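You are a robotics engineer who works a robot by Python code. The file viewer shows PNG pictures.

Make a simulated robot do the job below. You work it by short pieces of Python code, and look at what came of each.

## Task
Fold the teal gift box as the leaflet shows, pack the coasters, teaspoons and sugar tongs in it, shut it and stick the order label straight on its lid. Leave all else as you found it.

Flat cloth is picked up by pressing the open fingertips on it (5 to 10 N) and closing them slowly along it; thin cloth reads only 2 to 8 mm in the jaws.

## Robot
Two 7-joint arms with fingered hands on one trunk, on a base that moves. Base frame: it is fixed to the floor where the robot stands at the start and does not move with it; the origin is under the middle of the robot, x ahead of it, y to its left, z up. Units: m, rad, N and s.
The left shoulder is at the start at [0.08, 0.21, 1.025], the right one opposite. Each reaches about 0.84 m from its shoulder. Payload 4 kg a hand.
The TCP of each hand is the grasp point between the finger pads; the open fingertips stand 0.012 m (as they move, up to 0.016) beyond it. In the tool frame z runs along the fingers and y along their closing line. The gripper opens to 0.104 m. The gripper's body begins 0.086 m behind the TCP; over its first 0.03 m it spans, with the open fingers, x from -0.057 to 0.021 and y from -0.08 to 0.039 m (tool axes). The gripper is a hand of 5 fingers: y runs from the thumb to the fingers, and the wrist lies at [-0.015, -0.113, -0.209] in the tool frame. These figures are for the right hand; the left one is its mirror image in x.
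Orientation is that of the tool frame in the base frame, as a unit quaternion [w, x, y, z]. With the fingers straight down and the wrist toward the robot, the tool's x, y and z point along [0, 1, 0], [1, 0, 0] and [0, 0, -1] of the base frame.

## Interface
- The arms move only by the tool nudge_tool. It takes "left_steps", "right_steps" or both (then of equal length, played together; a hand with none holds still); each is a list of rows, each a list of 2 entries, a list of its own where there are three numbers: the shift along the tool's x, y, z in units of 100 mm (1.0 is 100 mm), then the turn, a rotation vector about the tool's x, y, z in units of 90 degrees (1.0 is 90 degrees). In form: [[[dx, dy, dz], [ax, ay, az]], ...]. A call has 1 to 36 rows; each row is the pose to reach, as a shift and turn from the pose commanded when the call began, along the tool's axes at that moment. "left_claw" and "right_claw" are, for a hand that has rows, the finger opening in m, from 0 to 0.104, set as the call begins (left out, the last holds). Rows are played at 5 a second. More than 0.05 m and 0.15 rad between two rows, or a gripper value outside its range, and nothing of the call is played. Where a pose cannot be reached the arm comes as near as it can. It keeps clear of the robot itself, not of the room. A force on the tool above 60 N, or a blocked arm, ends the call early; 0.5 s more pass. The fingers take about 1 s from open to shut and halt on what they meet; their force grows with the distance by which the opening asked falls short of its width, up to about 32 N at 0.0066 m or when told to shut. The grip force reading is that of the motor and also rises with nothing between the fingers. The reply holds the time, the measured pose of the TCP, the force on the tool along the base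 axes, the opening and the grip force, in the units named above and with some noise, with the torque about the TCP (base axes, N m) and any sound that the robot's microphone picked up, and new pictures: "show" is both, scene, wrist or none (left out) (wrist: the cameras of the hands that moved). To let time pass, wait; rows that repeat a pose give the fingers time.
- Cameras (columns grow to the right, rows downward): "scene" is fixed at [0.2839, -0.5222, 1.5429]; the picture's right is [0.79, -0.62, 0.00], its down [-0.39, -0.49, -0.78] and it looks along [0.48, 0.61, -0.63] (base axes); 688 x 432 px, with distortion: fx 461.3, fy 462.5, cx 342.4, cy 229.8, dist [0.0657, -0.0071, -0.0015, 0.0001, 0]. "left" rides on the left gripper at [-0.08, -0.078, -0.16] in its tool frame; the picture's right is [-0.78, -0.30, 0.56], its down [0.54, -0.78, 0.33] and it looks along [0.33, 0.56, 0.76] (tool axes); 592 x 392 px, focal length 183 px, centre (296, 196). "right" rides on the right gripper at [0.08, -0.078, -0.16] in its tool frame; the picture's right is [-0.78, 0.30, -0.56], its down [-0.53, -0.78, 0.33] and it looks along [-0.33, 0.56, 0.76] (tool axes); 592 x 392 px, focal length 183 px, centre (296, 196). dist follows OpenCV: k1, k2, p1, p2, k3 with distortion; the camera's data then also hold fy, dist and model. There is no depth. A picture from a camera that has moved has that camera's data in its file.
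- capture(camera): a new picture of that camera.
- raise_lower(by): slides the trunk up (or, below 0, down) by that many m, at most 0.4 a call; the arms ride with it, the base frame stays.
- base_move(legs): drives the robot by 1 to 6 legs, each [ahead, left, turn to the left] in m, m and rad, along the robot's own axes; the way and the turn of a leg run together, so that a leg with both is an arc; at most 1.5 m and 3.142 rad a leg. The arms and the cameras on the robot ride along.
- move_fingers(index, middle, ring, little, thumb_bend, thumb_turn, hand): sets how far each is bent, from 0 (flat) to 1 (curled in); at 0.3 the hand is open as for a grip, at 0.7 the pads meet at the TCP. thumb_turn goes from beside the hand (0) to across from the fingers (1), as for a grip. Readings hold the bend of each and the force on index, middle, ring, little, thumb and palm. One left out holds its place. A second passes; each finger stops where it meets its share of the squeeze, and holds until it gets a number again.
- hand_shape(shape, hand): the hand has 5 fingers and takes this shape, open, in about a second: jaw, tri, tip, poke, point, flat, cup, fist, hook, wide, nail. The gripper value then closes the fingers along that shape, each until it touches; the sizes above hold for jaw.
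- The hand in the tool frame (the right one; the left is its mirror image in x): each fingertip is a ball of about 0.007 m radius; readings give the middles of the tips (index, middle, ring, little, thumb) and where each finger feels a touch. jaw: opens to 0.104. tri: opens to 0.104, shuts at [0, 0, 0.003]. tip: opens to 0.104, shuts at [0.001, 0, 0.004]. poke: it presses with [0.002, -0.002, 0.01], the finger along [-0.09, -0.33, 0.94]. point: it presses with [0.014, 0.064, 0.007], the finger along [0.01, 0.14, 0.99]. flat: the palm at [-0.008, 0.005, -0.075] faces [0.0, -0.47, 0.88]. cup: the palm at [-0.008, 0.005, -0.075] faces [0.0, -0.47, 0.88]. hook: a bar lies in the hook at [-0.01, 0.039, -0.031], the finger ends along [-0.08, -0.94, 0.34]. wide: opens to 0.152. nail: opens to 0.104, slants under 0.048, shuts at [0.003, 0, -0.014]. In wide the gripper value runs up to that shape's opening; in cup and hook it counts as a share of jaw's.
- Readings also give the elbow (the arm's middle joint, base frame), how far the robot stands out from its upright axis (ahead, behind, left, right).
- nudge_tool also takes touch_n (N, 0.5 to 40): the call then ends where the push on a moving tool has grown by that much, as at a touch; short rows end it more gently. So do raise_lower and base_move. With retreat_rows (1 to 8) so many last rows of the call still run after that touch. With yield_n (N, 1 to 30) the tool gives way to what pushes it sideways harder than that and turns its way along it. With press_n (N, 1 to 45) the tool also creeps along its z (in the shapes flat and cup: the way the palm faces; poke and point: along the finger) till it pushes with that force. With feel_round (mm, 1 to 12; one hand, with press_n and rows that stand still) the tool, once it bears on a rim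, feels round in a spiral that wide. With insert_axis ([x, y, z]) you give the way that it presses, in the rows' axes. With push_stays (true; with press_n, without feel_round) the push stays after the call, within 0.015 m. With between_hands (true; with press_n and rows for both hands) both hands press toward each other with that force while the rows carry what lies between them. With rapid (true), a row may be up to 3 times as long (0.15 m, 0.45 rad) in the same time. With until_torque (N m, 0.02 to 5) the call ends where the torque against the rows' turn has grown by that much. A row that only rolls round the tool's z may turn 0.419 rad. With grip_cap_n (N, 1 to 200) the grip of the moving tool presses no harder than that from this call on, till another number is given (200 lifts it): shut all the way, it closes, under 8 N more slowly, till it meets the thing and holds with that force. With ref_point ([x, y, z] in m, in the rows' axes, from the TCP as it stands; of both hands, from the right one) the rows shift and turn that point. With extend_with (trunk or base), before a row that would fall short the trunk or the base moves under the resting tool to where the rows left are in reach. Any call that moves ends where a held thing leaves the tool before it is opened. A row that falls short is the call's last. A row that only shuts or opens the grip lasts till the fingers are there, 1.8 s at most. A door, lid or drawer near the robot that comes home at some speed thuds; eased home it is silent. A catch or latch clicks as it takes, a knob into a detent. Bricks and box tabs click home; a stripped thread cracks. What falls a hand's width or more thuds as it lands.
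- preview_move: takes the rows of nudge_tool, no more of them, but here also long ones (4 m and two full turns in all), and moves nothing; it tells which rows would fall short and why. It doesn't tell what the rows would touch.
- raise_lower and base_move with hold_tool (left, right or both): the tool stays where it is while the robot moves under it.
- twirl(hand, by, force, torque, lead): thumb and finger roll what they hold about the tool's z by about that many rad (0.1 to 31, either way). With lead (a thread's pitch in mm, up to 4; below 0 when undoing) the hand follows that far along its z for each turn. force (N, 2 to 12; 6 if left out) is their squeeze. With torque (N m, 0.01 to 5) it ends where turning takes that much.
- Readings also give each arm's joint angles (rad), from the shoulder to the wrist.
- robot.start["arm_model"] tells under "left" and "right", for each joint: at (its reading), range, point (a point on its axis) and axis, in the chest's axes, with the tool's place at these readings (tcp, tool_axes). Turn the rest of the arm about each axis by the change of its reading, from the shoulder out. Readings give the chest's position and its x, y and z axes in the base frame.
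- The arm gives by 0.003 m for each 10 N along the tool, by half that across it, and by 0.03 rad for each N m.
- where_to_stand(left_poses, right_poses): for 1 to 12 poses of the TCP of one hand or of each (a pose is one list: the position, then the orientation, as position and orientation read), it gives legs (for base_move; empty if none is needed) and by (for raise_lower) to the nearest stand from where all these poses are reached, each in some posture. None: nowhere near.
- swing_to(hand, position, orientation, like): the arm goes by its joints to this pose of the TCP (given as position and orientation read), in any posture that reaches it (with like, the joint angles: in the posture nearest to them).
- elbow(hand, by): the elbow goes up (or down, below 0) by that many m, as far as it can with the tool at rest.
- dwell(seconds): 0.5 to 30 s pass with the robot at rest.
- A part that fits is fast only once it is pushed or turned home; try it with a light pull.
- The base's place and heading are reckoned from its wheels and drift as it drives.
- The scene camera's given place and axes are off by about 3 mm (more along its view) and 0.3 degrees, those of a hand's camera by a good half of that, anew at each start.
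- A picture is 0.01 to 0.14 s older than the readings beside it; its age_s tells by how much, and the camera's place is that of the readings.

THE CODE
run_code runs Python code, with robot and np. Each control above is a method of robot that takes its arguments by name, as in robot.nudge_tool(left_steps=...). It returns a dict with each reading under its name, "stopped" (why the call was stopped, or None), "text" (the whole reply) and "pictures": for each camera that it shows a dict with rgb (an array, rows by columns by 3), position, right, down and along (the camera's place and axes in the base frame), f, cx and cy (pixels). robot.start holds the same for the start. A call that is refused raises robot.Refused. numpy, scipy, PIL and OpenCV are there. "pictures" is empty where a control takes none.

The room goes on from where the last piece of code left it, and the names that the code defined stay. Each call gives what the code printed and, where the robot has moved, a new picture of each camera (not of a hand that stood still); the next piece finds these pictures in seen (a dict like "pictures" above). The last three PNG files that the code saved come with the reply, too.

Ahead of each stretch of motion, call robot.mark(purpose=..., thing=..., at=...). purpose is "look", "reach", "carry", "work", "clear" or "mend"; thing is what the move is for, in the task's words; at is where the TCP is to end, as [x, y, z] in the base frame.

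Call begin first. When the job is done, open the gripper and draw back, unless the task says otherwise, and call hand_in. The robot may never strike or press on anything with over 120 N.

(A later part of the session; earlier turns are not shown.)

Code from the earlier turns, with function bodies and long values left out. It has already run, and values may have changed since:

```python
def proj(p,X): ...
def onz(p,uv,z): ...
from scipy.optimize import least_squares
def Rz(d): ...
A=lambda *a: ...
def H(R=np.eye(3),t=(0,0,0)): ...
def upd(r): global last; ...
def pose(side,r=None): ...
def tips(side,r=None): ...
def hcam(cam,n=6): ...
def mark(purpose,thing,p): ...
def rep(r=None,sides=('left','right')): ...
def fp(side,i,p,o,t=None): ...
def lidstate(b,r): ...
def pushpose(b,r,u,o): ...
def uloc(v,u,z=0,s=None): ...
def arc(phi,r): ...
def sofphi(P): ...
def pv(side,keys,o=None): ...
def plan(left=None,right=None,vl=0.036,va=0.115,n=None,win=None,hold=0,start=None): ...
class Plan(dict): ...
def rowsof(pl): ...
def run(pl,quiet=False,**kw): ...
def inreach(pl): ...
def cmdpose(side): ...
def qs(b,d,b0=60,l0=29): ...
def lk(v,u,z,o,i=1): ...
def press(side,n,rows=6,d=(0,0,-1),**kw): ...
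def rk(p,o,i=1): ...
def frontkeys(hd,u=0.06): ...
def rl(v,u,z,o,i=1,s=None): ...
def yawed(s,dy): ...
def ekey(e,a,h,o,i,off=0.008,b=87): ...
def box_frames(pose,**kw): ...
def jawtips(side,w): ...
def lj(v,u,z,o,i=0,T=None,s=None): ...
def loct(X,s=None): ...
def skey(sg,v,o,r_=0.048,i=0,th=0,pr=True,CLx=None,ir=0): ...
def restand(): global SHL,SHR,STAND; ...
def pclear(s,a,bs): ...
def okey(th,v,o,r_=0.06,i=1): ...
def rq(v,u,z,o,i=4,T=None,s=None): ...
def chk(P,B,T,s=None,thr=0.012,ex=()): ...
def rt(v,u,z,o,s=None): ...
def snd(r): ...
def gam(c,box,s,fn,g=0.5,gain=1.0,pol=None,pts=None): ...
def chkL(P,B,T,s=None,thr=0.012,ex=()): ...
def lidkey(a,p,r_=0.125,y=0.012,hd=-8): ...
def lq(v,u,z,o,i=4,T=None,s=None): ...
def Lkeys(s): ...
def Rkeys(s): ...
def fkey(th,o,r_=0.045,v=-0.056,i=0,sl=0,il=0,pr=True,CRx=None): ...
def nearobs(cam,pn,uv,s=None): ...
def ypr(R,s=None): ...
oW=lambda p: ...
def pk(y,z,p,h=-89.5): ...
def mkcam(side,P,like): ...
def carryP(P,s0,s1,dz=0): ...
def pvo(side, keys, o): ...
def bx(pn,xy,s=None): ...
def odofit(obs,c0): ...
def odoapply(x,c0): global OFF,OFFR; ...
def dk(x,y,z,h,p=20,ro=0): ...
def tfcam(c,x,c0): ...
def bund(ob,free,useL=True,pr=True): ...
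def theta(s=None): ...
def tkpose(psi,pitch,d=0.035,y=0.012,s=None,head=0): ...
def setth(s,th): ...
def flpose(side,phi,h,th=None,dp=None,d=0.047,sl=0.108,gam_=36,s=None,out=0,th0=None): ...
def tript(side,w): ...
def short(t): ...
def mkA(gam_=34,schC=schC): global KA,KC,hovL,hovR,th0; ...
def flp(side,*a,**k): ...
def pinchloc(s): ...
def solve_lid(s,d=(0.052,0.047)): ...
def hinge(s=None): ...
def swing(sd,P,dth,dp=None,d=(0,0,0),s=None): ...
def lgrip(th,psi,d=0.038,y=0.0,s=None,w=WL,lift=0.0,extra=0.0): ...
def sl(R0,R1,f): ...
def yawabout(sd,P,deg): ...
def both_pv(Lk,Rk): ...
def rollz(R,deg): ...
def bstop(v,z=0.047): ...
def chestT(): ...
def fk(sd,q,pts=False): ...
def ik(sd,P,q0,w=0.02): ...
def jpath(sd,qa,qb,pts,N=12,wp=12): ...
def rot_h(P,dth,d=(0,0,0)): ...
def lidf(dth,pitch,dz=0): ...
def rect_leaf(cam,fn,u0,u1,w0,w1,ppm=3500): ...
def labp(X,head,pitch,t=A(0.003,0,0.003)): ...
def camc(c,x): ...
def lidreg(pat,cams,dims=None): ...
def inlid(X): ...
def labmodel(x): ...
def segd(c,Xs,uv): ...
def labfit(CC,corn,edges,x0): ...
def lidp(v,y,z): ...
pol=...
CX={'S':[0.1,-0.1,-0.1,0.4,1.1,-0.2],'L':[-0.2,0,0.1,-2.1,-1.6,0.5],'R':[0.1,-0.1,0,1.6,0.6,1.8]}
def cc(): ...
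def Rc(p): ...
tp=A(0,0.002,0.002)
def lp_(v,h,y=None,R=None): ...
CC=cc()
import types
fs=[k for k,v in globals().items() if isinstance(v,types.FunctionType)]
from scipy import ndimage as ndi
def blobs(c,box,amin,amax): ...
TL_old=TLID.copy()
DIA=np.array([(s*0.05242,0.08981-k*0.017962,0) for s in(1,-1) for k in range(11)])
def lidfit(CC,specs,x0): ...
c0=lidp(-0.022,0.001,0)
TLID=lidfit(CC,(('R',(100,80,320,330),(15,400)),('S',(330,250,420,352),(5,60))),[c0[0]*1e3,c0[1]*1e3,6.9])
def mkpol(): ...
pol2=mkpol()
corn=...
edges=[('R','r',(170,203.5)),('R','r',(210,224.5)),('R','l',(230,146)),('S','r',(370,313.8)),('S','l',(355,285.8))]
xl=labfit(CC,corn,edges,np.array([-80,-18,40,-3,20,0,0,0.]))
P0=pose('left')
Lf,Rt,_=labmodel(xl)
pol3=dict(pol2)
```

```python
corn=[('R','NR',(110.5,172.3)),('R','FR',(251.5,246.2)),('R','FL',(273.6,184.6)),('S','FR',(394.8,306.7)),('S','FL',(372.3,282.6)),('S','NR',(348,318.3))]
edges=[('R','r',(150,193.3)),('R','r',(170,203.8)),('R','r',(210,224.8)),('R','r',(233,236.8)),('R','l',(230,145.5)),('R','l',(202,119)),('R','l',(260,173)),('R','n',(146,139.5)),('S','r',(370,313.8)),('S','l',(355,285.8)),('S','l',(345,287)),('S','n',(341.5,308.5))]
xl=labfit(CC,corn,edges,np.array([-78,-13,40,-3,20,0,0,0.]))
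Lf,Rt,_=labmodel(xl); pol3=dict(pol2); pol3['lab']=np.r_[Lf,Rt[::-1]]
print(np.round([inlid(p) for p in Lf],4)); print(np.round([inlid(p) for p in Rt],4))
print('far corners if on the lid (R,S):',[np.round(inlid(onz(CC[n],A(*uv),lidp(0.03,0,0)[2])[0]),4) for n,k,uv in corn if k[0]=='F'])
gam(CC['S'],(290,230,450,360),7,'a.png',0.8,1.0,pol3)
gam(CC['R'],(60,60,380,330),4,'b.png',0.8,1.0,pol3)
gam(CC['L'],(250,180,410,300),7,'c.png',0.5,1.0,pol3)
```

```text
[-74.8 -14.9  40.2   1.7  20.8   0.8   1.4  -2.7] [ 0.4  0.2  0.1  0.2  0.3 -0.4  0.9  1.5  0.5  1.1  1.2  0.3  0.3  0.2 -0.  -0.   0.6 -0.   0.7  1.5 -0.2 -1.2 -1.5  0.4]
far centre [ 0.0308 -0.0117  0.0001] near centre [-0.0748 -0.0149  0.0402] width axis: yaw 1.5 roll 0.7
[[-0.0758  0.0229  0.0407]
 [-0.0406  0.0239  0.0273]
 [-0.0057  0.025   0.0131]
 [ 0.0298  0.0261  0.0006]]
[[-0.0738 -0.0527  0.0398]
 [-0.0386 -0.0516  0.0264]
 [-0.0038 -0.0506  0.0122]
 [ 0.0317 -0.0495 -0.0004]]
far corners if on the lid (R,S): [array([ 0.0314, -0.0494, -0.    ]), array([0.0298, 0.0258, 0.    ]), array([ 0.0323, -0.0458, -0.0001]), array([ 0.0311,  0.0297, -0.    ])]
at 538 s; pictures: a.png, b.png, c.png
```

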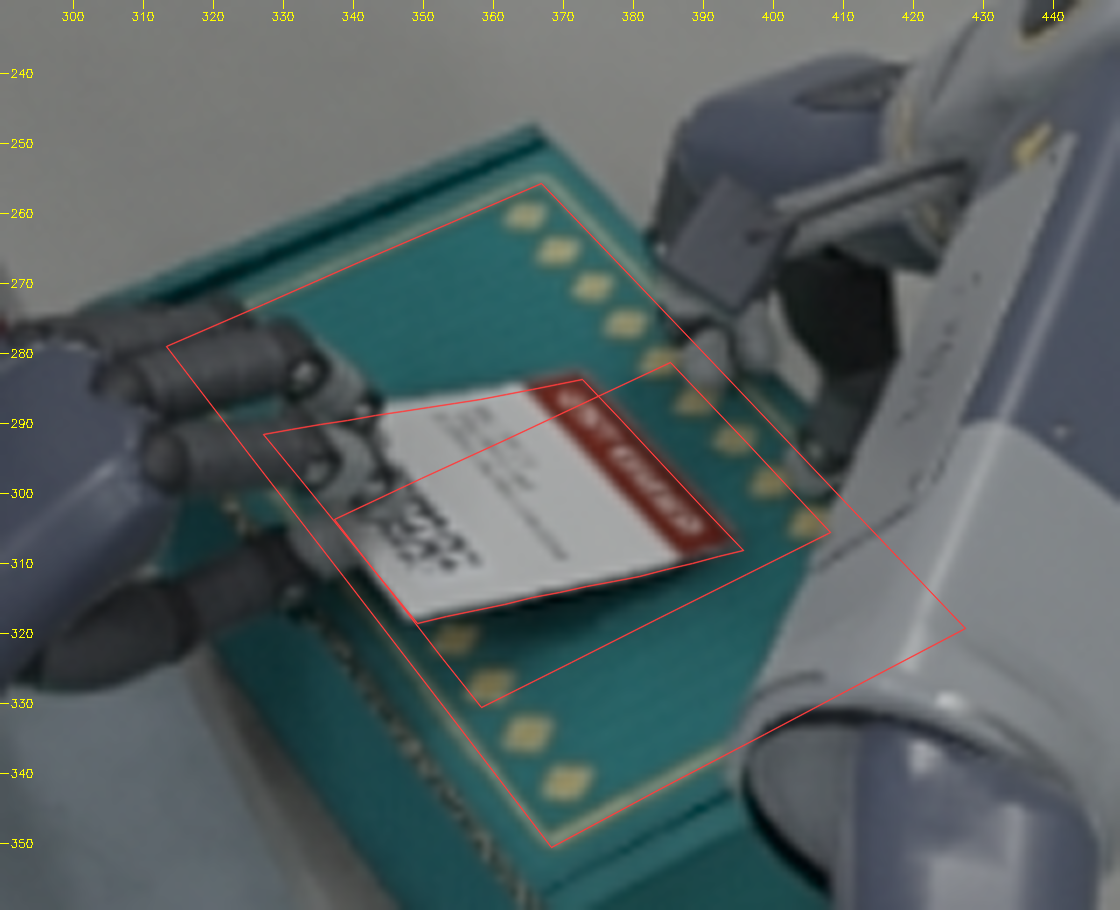

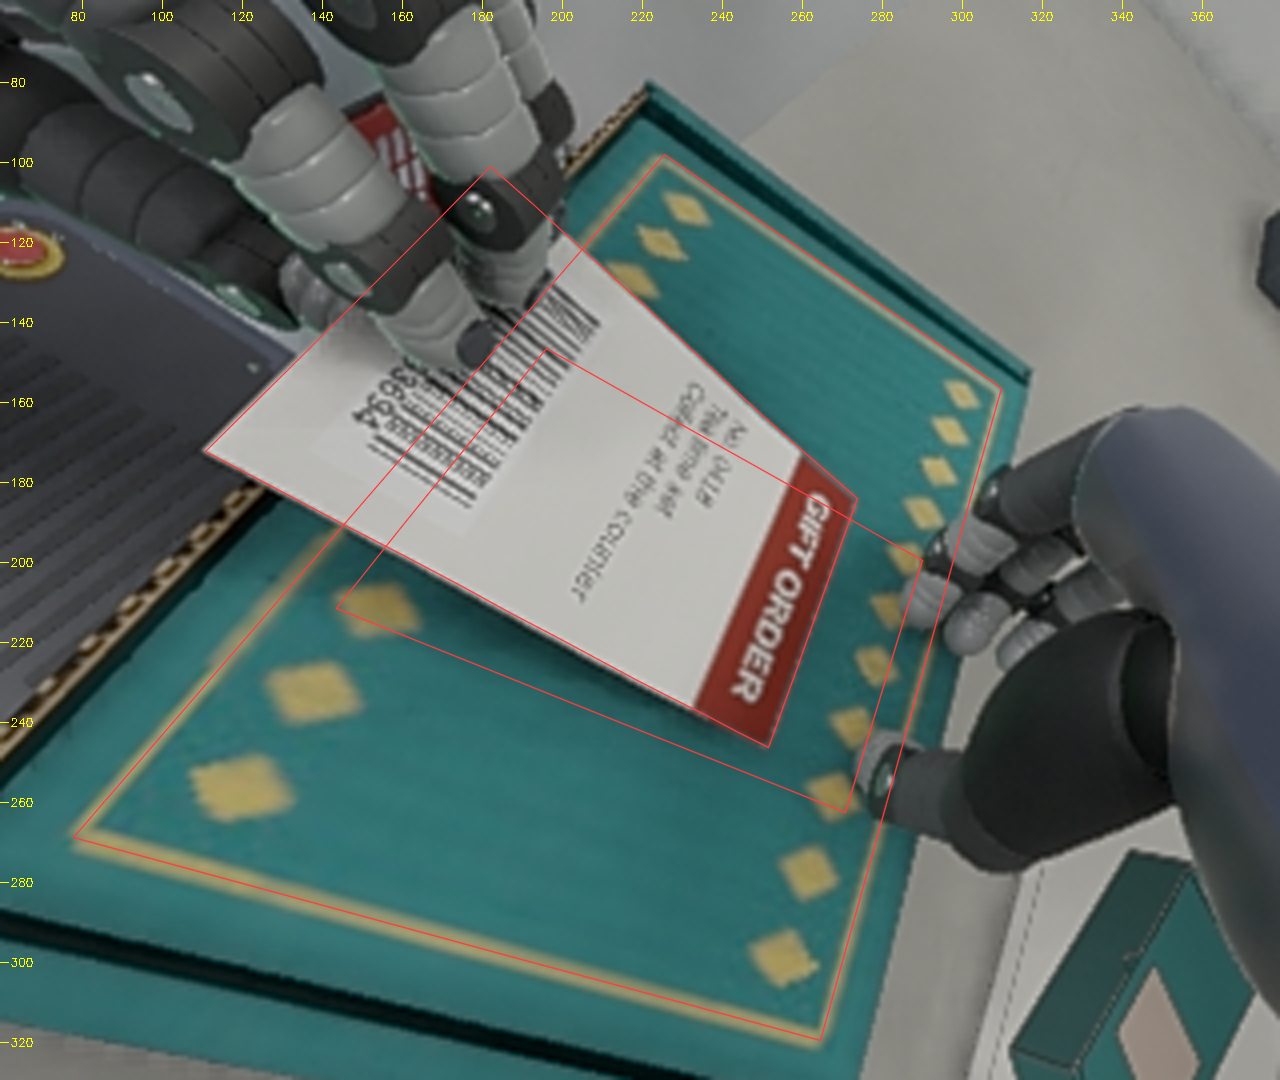

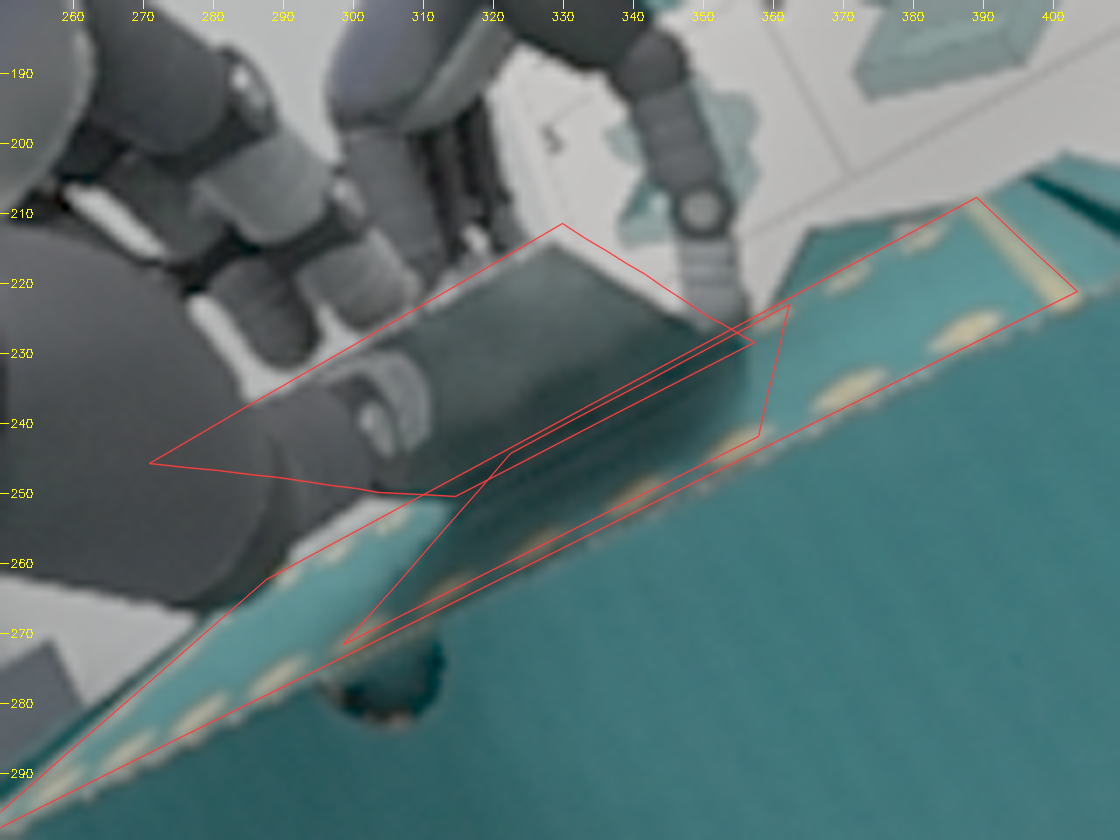

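```python
r=upd(robot.dwell(seconds=1.0)); print(r['text'])
```

```text
time: 538.6
left_position: [0.6408, -0.0651, 0.9121]
left_orientation: [0.409, 0.624, 0.558, 0.363]
left_ft_force: [0.8, -0.3, 0.0]
left_mean force: [-0.13, 0.06, -0.15]
left_moment: [0.02, -0.02, 0.02]
left_grip_width: 0.0076
left_grip_force: 0.0
left_shape: wide
left_bend: [0.7, 0.68, 0.7, 0.7, 0.68, 1.0]
left_finger forces: [0.0, 0.0, 0.1, 0.0, 0.6, 0.0]
left_fingertips: [[-0.0049, 0.0084, 0.0028], [0.0105, 0.01, 0.0024], [0.0271, 0.0078, -0.0017], [0.0417, 0.01, -0.0118], [-0.0003, -0.008, 0.002]]
left_touch: [-, -, -, -, [-0.0006, -0.0012, 0.002]]
left_joint angles: [1.03, -0.068, -2.21, 1.934, -1.742, -1.222, 1.225]
left_elbow: [0.36, 0.2431, 0.757]
right_position: [0.7686, -0.0878, 0.8876]
right_orientation: [-0.002, 0.088, 0.996, 0.012]
right_ft_force: [-1.8, 1.4, 5.4]
right_mean force: [-2.03, 1.5, 5.76]
right_still pressing with: 7
right_moment: [-0.11, 0.05, -0.01]
right_grip_width: 0.0318
right_grip_force: 0.0
right_shape: wide
right_bend: [0.59, 0.59, 0.58, 0.58, 0.57, 1.0]
right_finger forces: [0.1, 0.0, 0.1, 0.0, 5.7, 0.0]
right_fingertips: [[0.006, 0.0223, 0.0038], [-0.0112, 0.0219, 0.0039], [-0.0271, 0.0229, -0.0002], [-0.0424, 0.0244, -0.0119], [0.0002, -0.0231, 0.0029]]
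right_touch: [-, -, -, -, [0.0039, -0.0262, 0.0114]]
right_joint angles: [0.377, 1.6, -1.473, 1.103, -1.047, 1.272, 2.175]
right_elbow: [0.5054, -0.3614, 1.0625]
trunk travel left (down, up): [-0.433, 0.407]
robot x, y, heading: [0.2444, 0.0527, -0.246]
stands out: [0.614, 0.27, 0.298, 0.407]
chest position: [0.2482, 0.0513, 1.0573]
chest axes: [[0.9706, -0.2407, -0.0013], [0.2407, 0.9706, 0.0002], [0.0012, -0.0005, 1.0]]
at 539 s; pictures: scene
```

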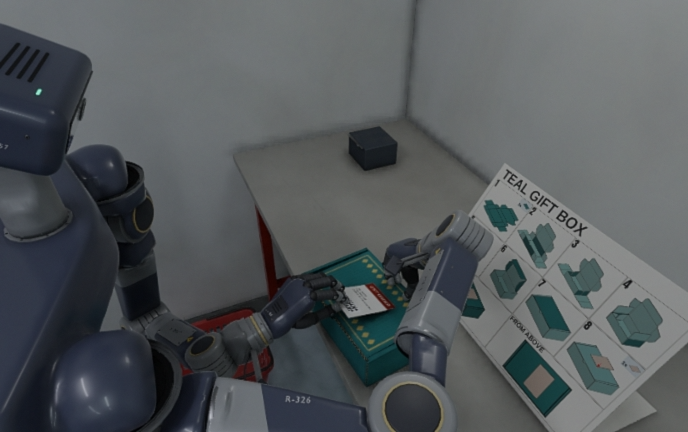

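```python
P0=pose('left'); RL0=P0[1]; pp0=inlid(P0[0]+P0[1]@tp); print(np.round(pp0,4))
keys=[lp_(-0.0585,0.054),lp_(-0.049,0.067),lp_(-0.040,0.079)]
pl=plan(left=keys,n=8)
pl['left']=[P0]+pl['left']
for P in pl['left']: print(np.round(inlid(P[0]+P[1]@tp),4))
assert inreach(pl)
mark('mend','order label',keys[-1][0])
pl0=Plan({'left':[P0]}); pl0.start={'left':P0}
r=run(pl0,left_claw=0.0,grip_cap_n=12)
print(r['left_touch'],r['left_fingertips'])
ok=min(r['left_finger forces'][4],sum(r['left_finger forces'][:2]))>2
if ok:
    pl=plan(left=keys,n=8); r=run(pl,touch_n=4); rep(r,['right'])
Rn,Ln,Sn=hcam('right',4),hcam('left',4),hcam('scene',4)
CC=cc()
gam(CC['S'],(290,230,450,360),7,'a.png',0.8,1.0,pol2)
gam(CC['R'],(60,30,380,330),4,'b.png',0.8,1.0,pol2)
gam(CC['L'],(220,170,460,350),5,'c.png',0.6,1.0,pol2)
```

```text
[-0.0662 -0.0125  0.0405]
[-0.0662 -0.0125  0.0405]
[-0.0651 -0.0125  0.0426]
[-0.062  -0.0125  0.0482]
[-0.0582 -0.0125  0.0544]
[-0.054  -0.0125  0.0604]
[-0.0496 -0.0125  0.0662]
[-0.0453 -0.0125  0.072 ]
[-0.0414 -0.0125  0.0772]
[-0.04   -0.0125  0.079 ]
t 539.5 stopped: None []
left p [0.6341 0.0928 0.912 ] F [0.  0.3 0.9] ff [4.0, 1.9, 0.1, 0.0, 2.0, 0.1] bend [0.71, 0.7, 0.71, 0.71, 0.69, 1.0] w 0.0016 q [ 1.03 -0.07 -2.21  1.93 -1.74 -1.22  1.23]
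["left joints allow a turn about the tool's z of: [1.047, -2.443]"]
 err left [ 0.   0.  -0.1] mm [0. 0. 0.] rows 1
[[-0.0059, -0.0001, 0.0026], [0.0114, 0.0012, 0.003], None, None, [-0.0007, 0.0001, 0.0019]] [[-0.0057, 0.005, 0.0025], [0.0116, 0.0058, 0.0034], [0.0281, 0.0025, -0.0005], [0.0424, 0.0041, -0.0124], [0.0002, -0.006, 0.0023]]
at 539 s; pictures: scene, left, a.png, b.png, c.png
```

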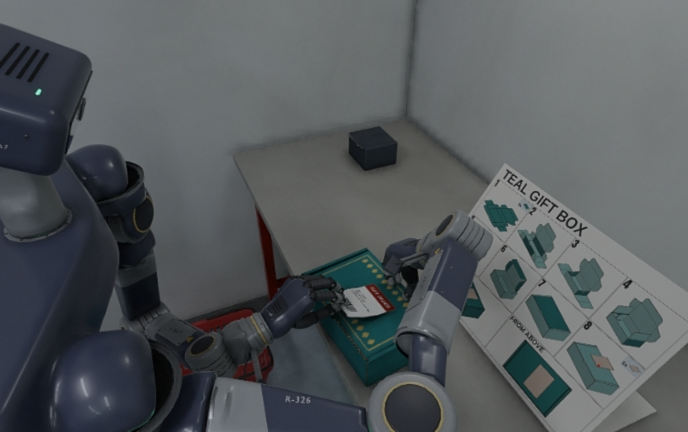

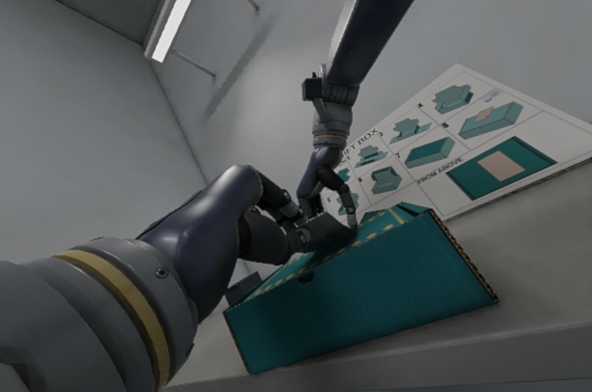

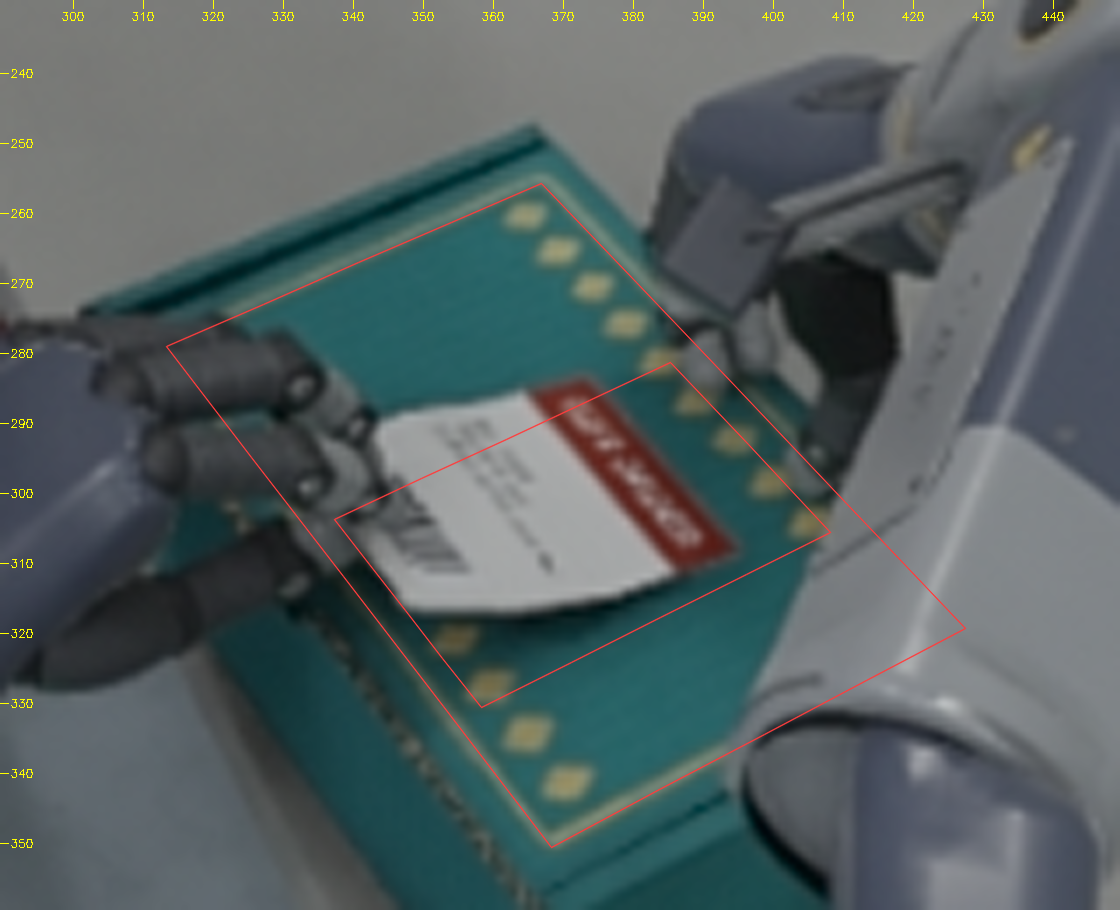

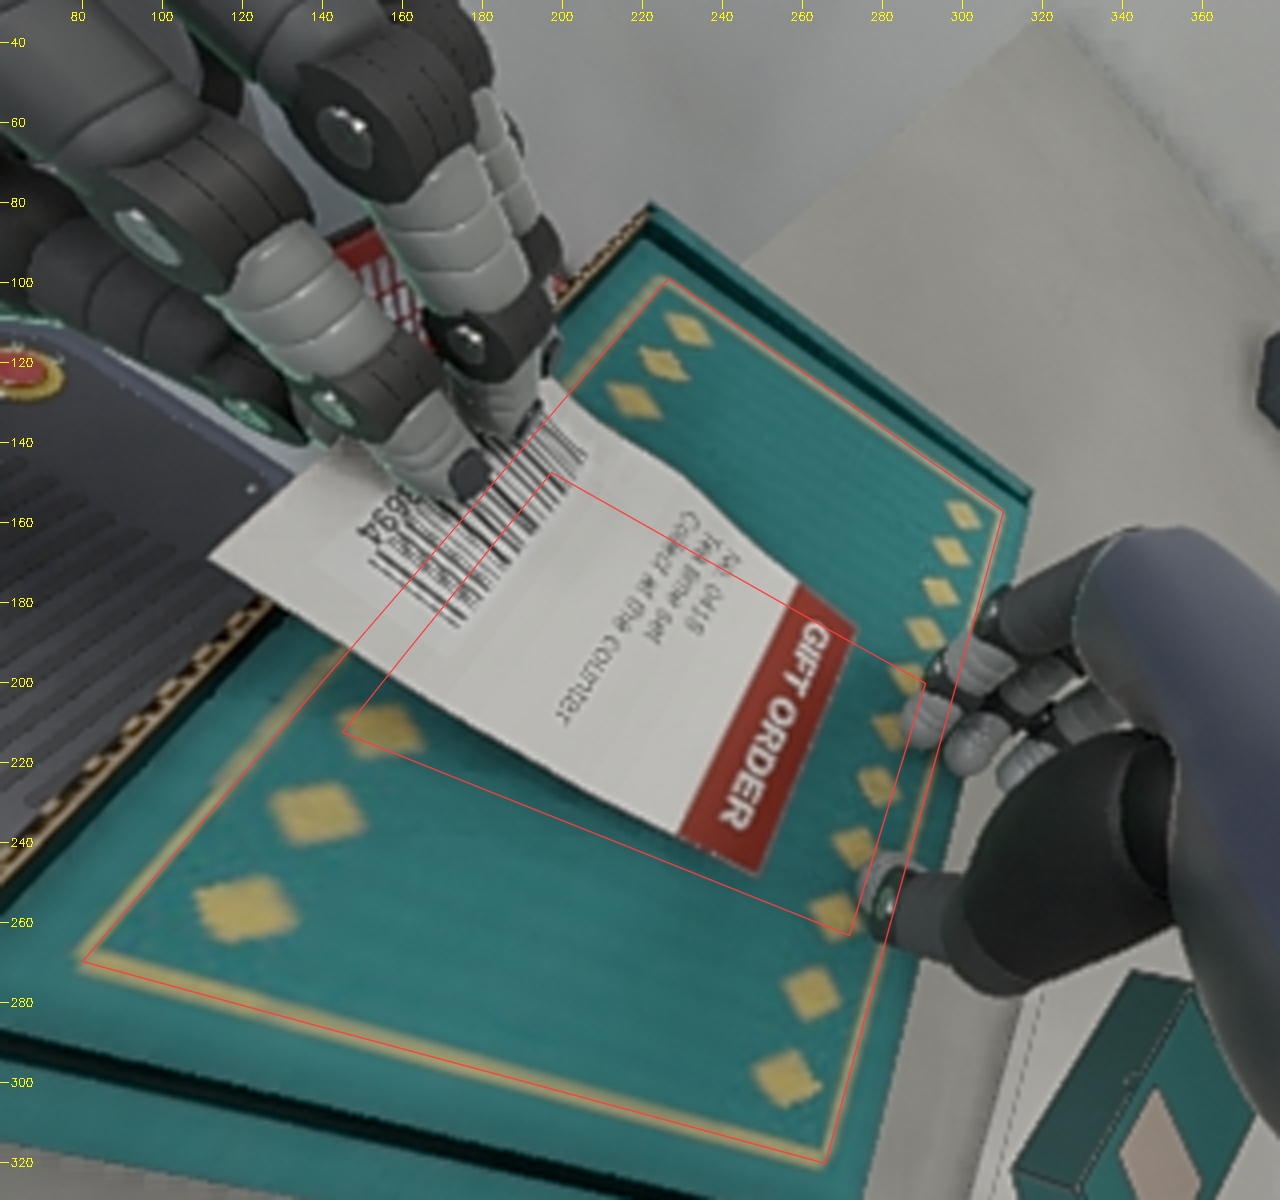

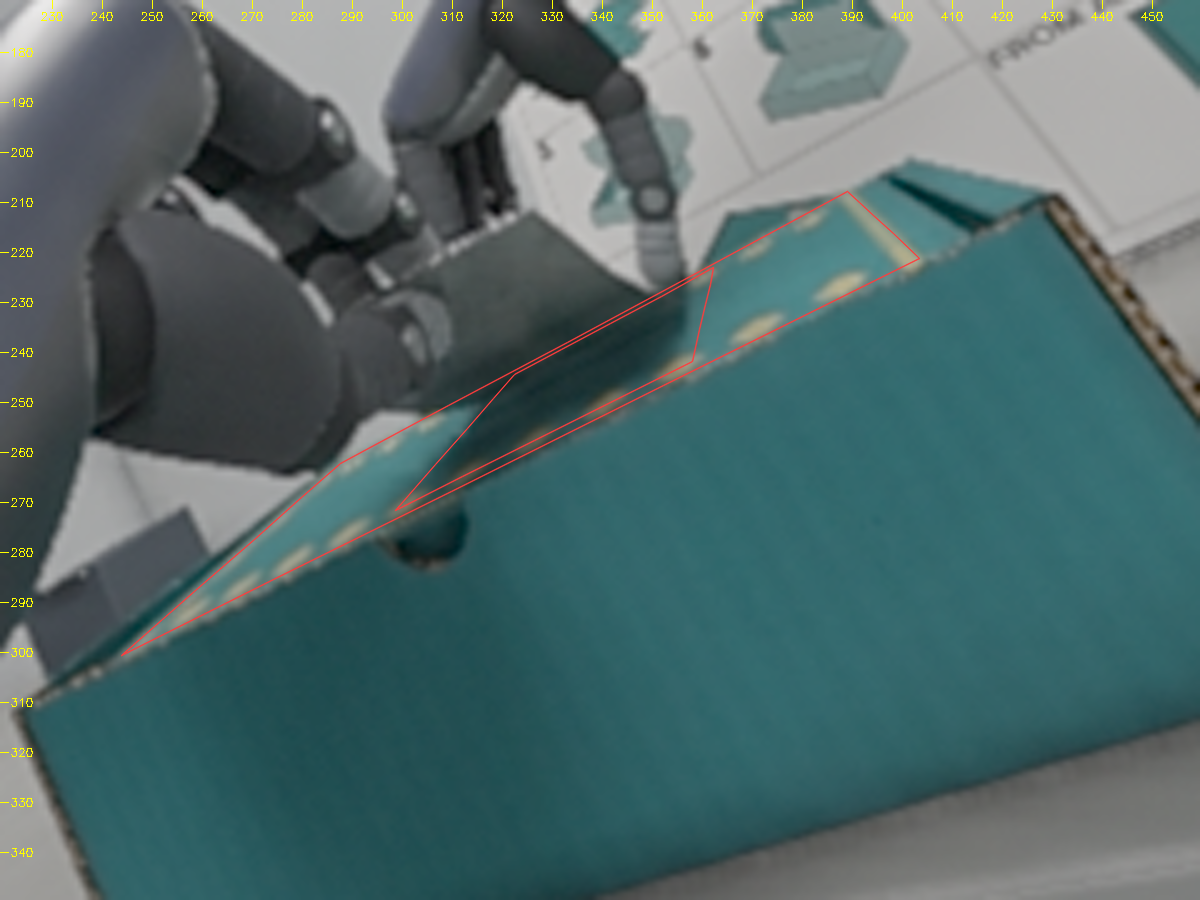

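```python
pl=plan(left=keys,n=8); assert inreach(pl)
mark('mend','order label',keys[-1][0])
r=run(pl,touch_n=4); rep(r,['right']); print(r['left_touch'],r['left_fingertips'])
Rn,Ln,Sn=hcam('right',4),hcam('left',4),hcam('scene',4)
CC=cc()
gam(CC['S'],(290,230,450,360),7,'a.png',0.8,1.0,pol2)
gam(CC['R'],(60,30,380,330),4,'b.png',0.8,1.0,pol2)
gam(CC['L'],(220,170,460,350),5,'c.png',0.6,1.0,pol2)
```

```text
t 542.0 stopped: None []
left p [0.6578 0.0959 0.9506] F [-0.2  0.1  0.2] ff [5.3, 2.9, 0.0, 0.1, 7.9, 0.0] bend [0.71, 0.71, 0.71, 0.71, 0.71, 1.0] w 0.0 q [ 1.14 -0.24 -2.15  1.99 -1.74 -1.    1.09]
["left joints allow a turn about the tool's z of: [3.142, -2.618]"]
 err left [-1.2  0.  -0.7] mm [ 0. -0. -0.] rows 8
t 542.0 stopped: None []
right p [0.7639 0.1008 0.8885] F [-1.8  1.5  7.2] ff [0.0, 0.0, 0.0, 0.1, 7.4, 0.1] bend [0.59, 0.59, 0.58, 0.58, 0.58, 1.0] w 0.0309 q [ 0.38  1.6  -1.47  1.1  -1.05  1.27  2.17]
["left joints allow a turn about the tool's z of: [3.142, -2.618]"]
[[-0.006, 0.0, 0.003], [0.0118, -0.0002, 0.0019], None, None, [0.0002, 0.0, 0.0028]] [[-0.0057, 0.005, 0.0025], [0.0113, 0.0043, 0.0028], [0.0282, 0.0012, -0.0003], [0.042, 0.0028, -0.0121], [0.0004, -0.0057, 0.0019]]
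at 542 s; pictures: scene, left, a.png, b.png, c.png
```

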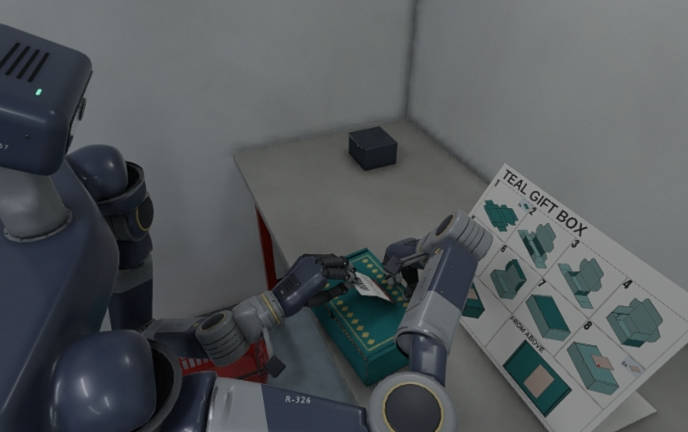

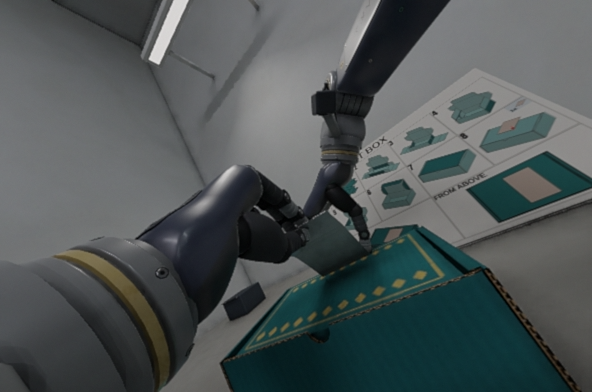

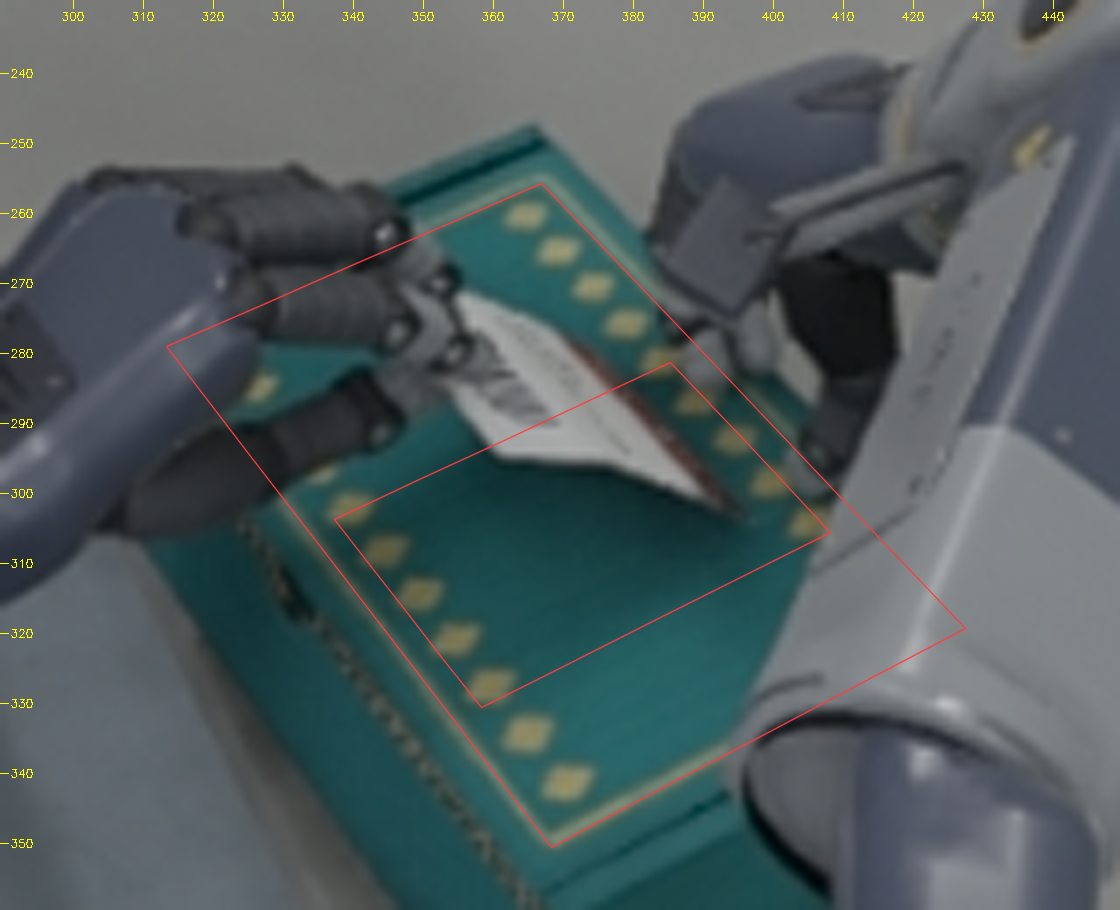

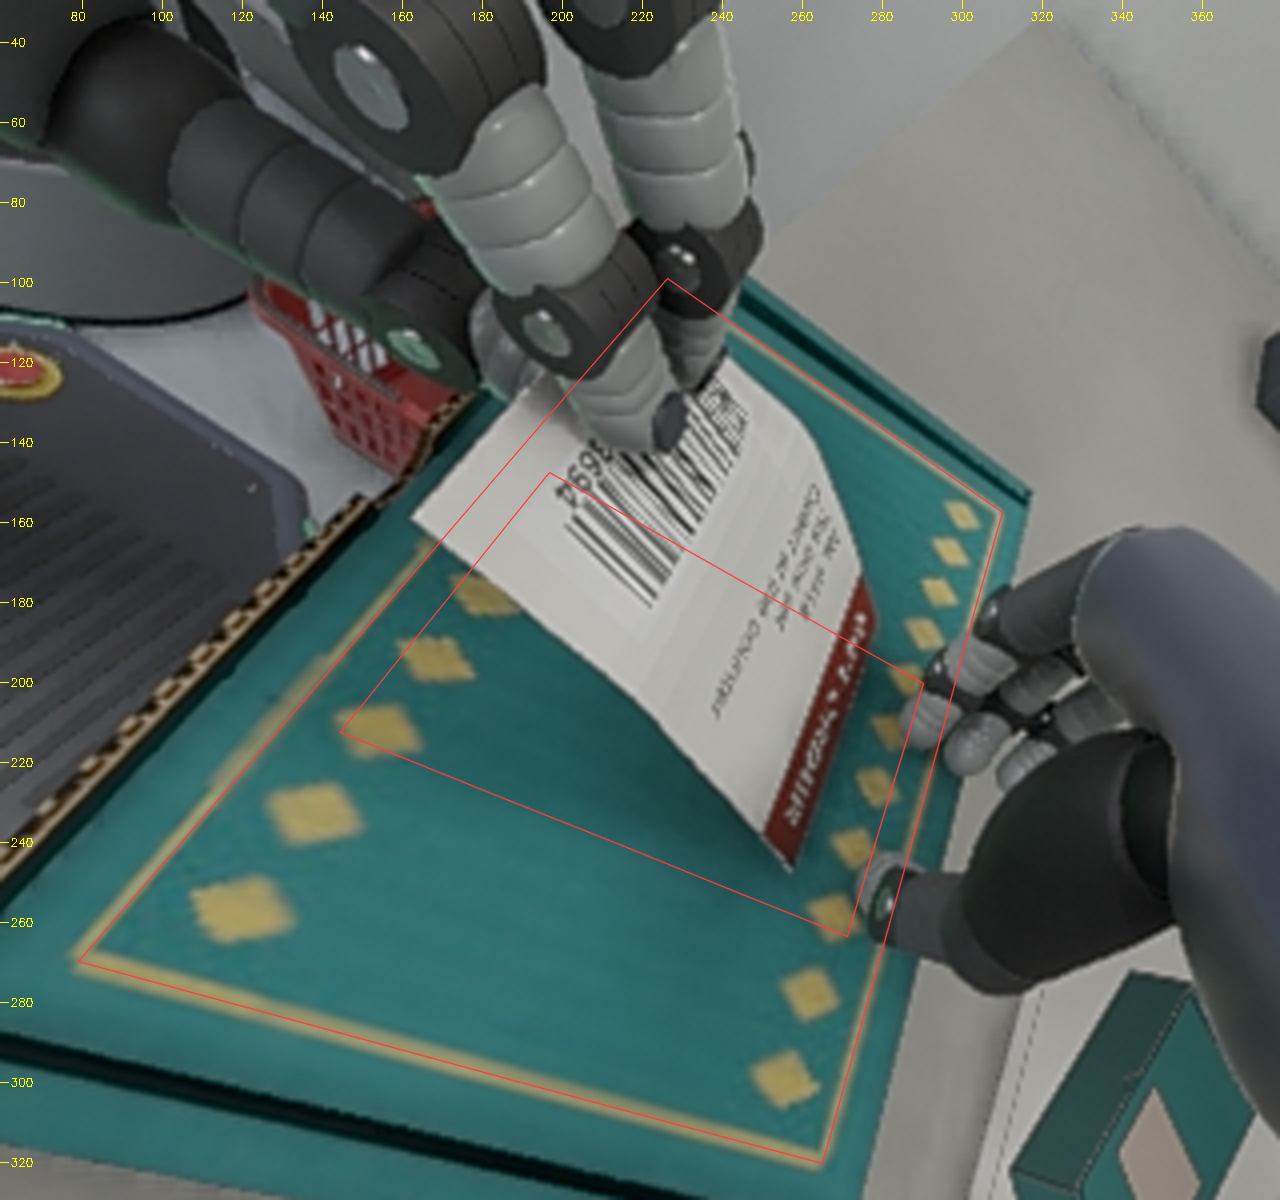

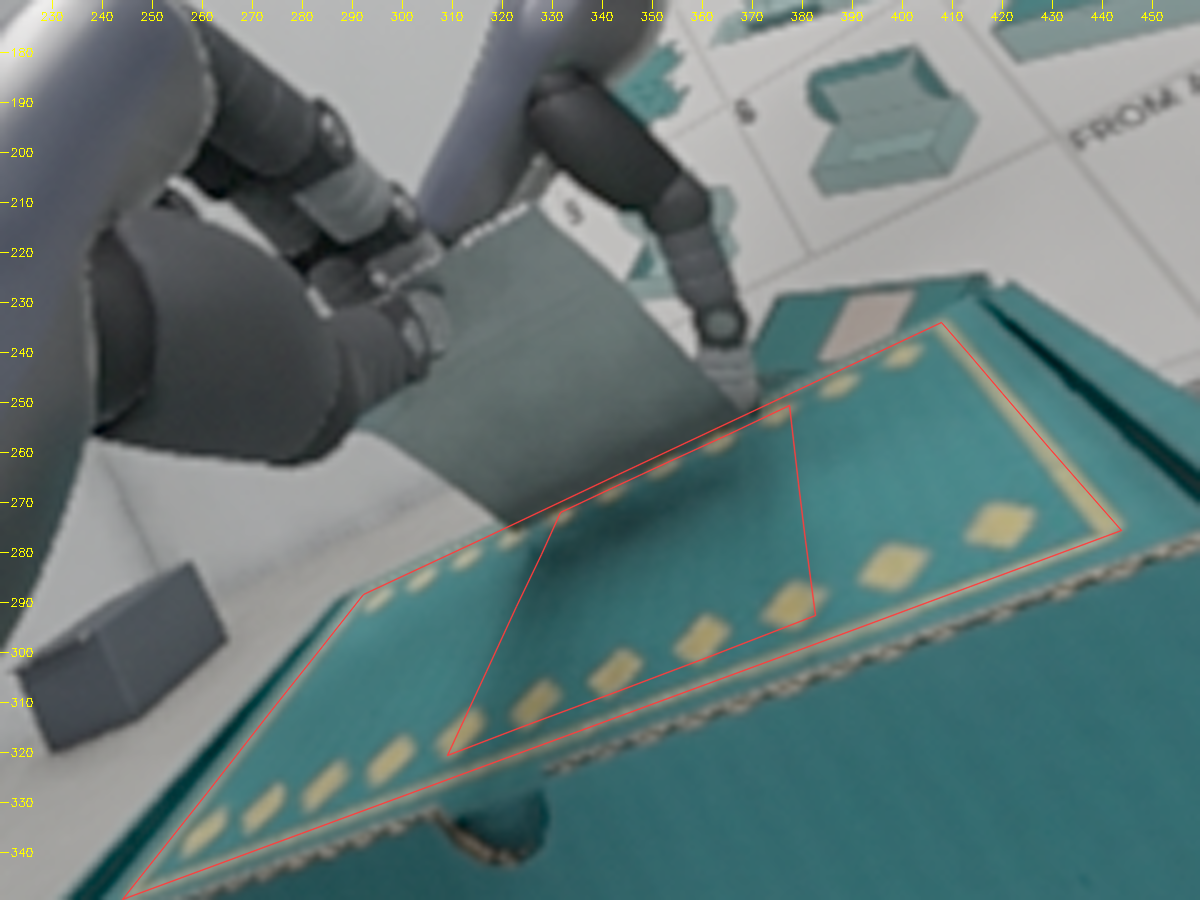

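```python
corn=[('R','NR',(162.5,159)),('R','FR',(257.3,246.8)),('R','FL',(278.4,183.5)),('S','FR',(395.3,304)),('S','NR',(360.5,294.6))]
edges=[('R','r',(190,181.5)),('R','r',(221,206.3)),('R','r',(240,226.5)),('R','l',(244,121)),('R','l',(261.5,137)),('R','l',(275,172)),('R','n',(189,130.5)),('S','r',(376,296)),('S','r',(386,299.5)),('S','l',(357,271.7)),('S','l',(368,275.8))]
xl=labfit(CC,corn,edges,np.array([-48,-13,82,2,34,0,10,6.]))
Lf,Rt,_=labmodel(xl); pol3=dict(pol2); pol3['lab']=np.r_[Lf,Rt[::-1]]
print(np.round([inlid(p) for p in Lf],4)); print(np.round([inlid(p) for p in Rt],4))
P0=pose('left'); print('pinch',np.round(inlid(P0[0]+P0[1]@tp),4), 'thumb',np.round(inlid(tips('left')[4]),4))
gam(CC['S'],(320,250,420,320),11,'a.png',0.8,1.0,pol3)
gam(CC['R'],(140,90,320,270),6,'b.png',0.8,1.0,pol3)
gam(CC['L'],(260,190,400,300),8,'c.png',0.6,1.0,pol3)
```

```text
[-48.3 -12.8  81.3   1.5  34.5  -0.1   8.    9.5] [ 0.3  0.3  0.1 -0.2 -0.1  0.7  1.5  1.3  0.8  1.1  0.2 -0.4  1.   7.7 -0.   0.3  1.3 -0.7  0.1 -1.4 -1.7]
far centre [ 0.0337 -0.0107  0.0049] near centre [-0.0483 -0.0128  0.0813] width axis: yaw 1.5 roll -0.0
[[-0.0493  0.025   0.0812]
 [-0.0183  0.0258  0.0599]
 [ 0.0095  0.0265  0.0345]
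 [ 0.0327  0.0271  0.0048]]
[[-0.0473 -0.0506  0.0813]
 [-0.0162 -0.0498  0.06  ]
 [ 0.0115 -0.0491  0.0346]
 [ 0.0347 -0.0485  0.0049]]
pinch [-0.0412 -0.0123  0.0784] thumb [-0.0446 -0.0119  0.0715]
at 542 s; pictures: a.png, b.png, c.png
```

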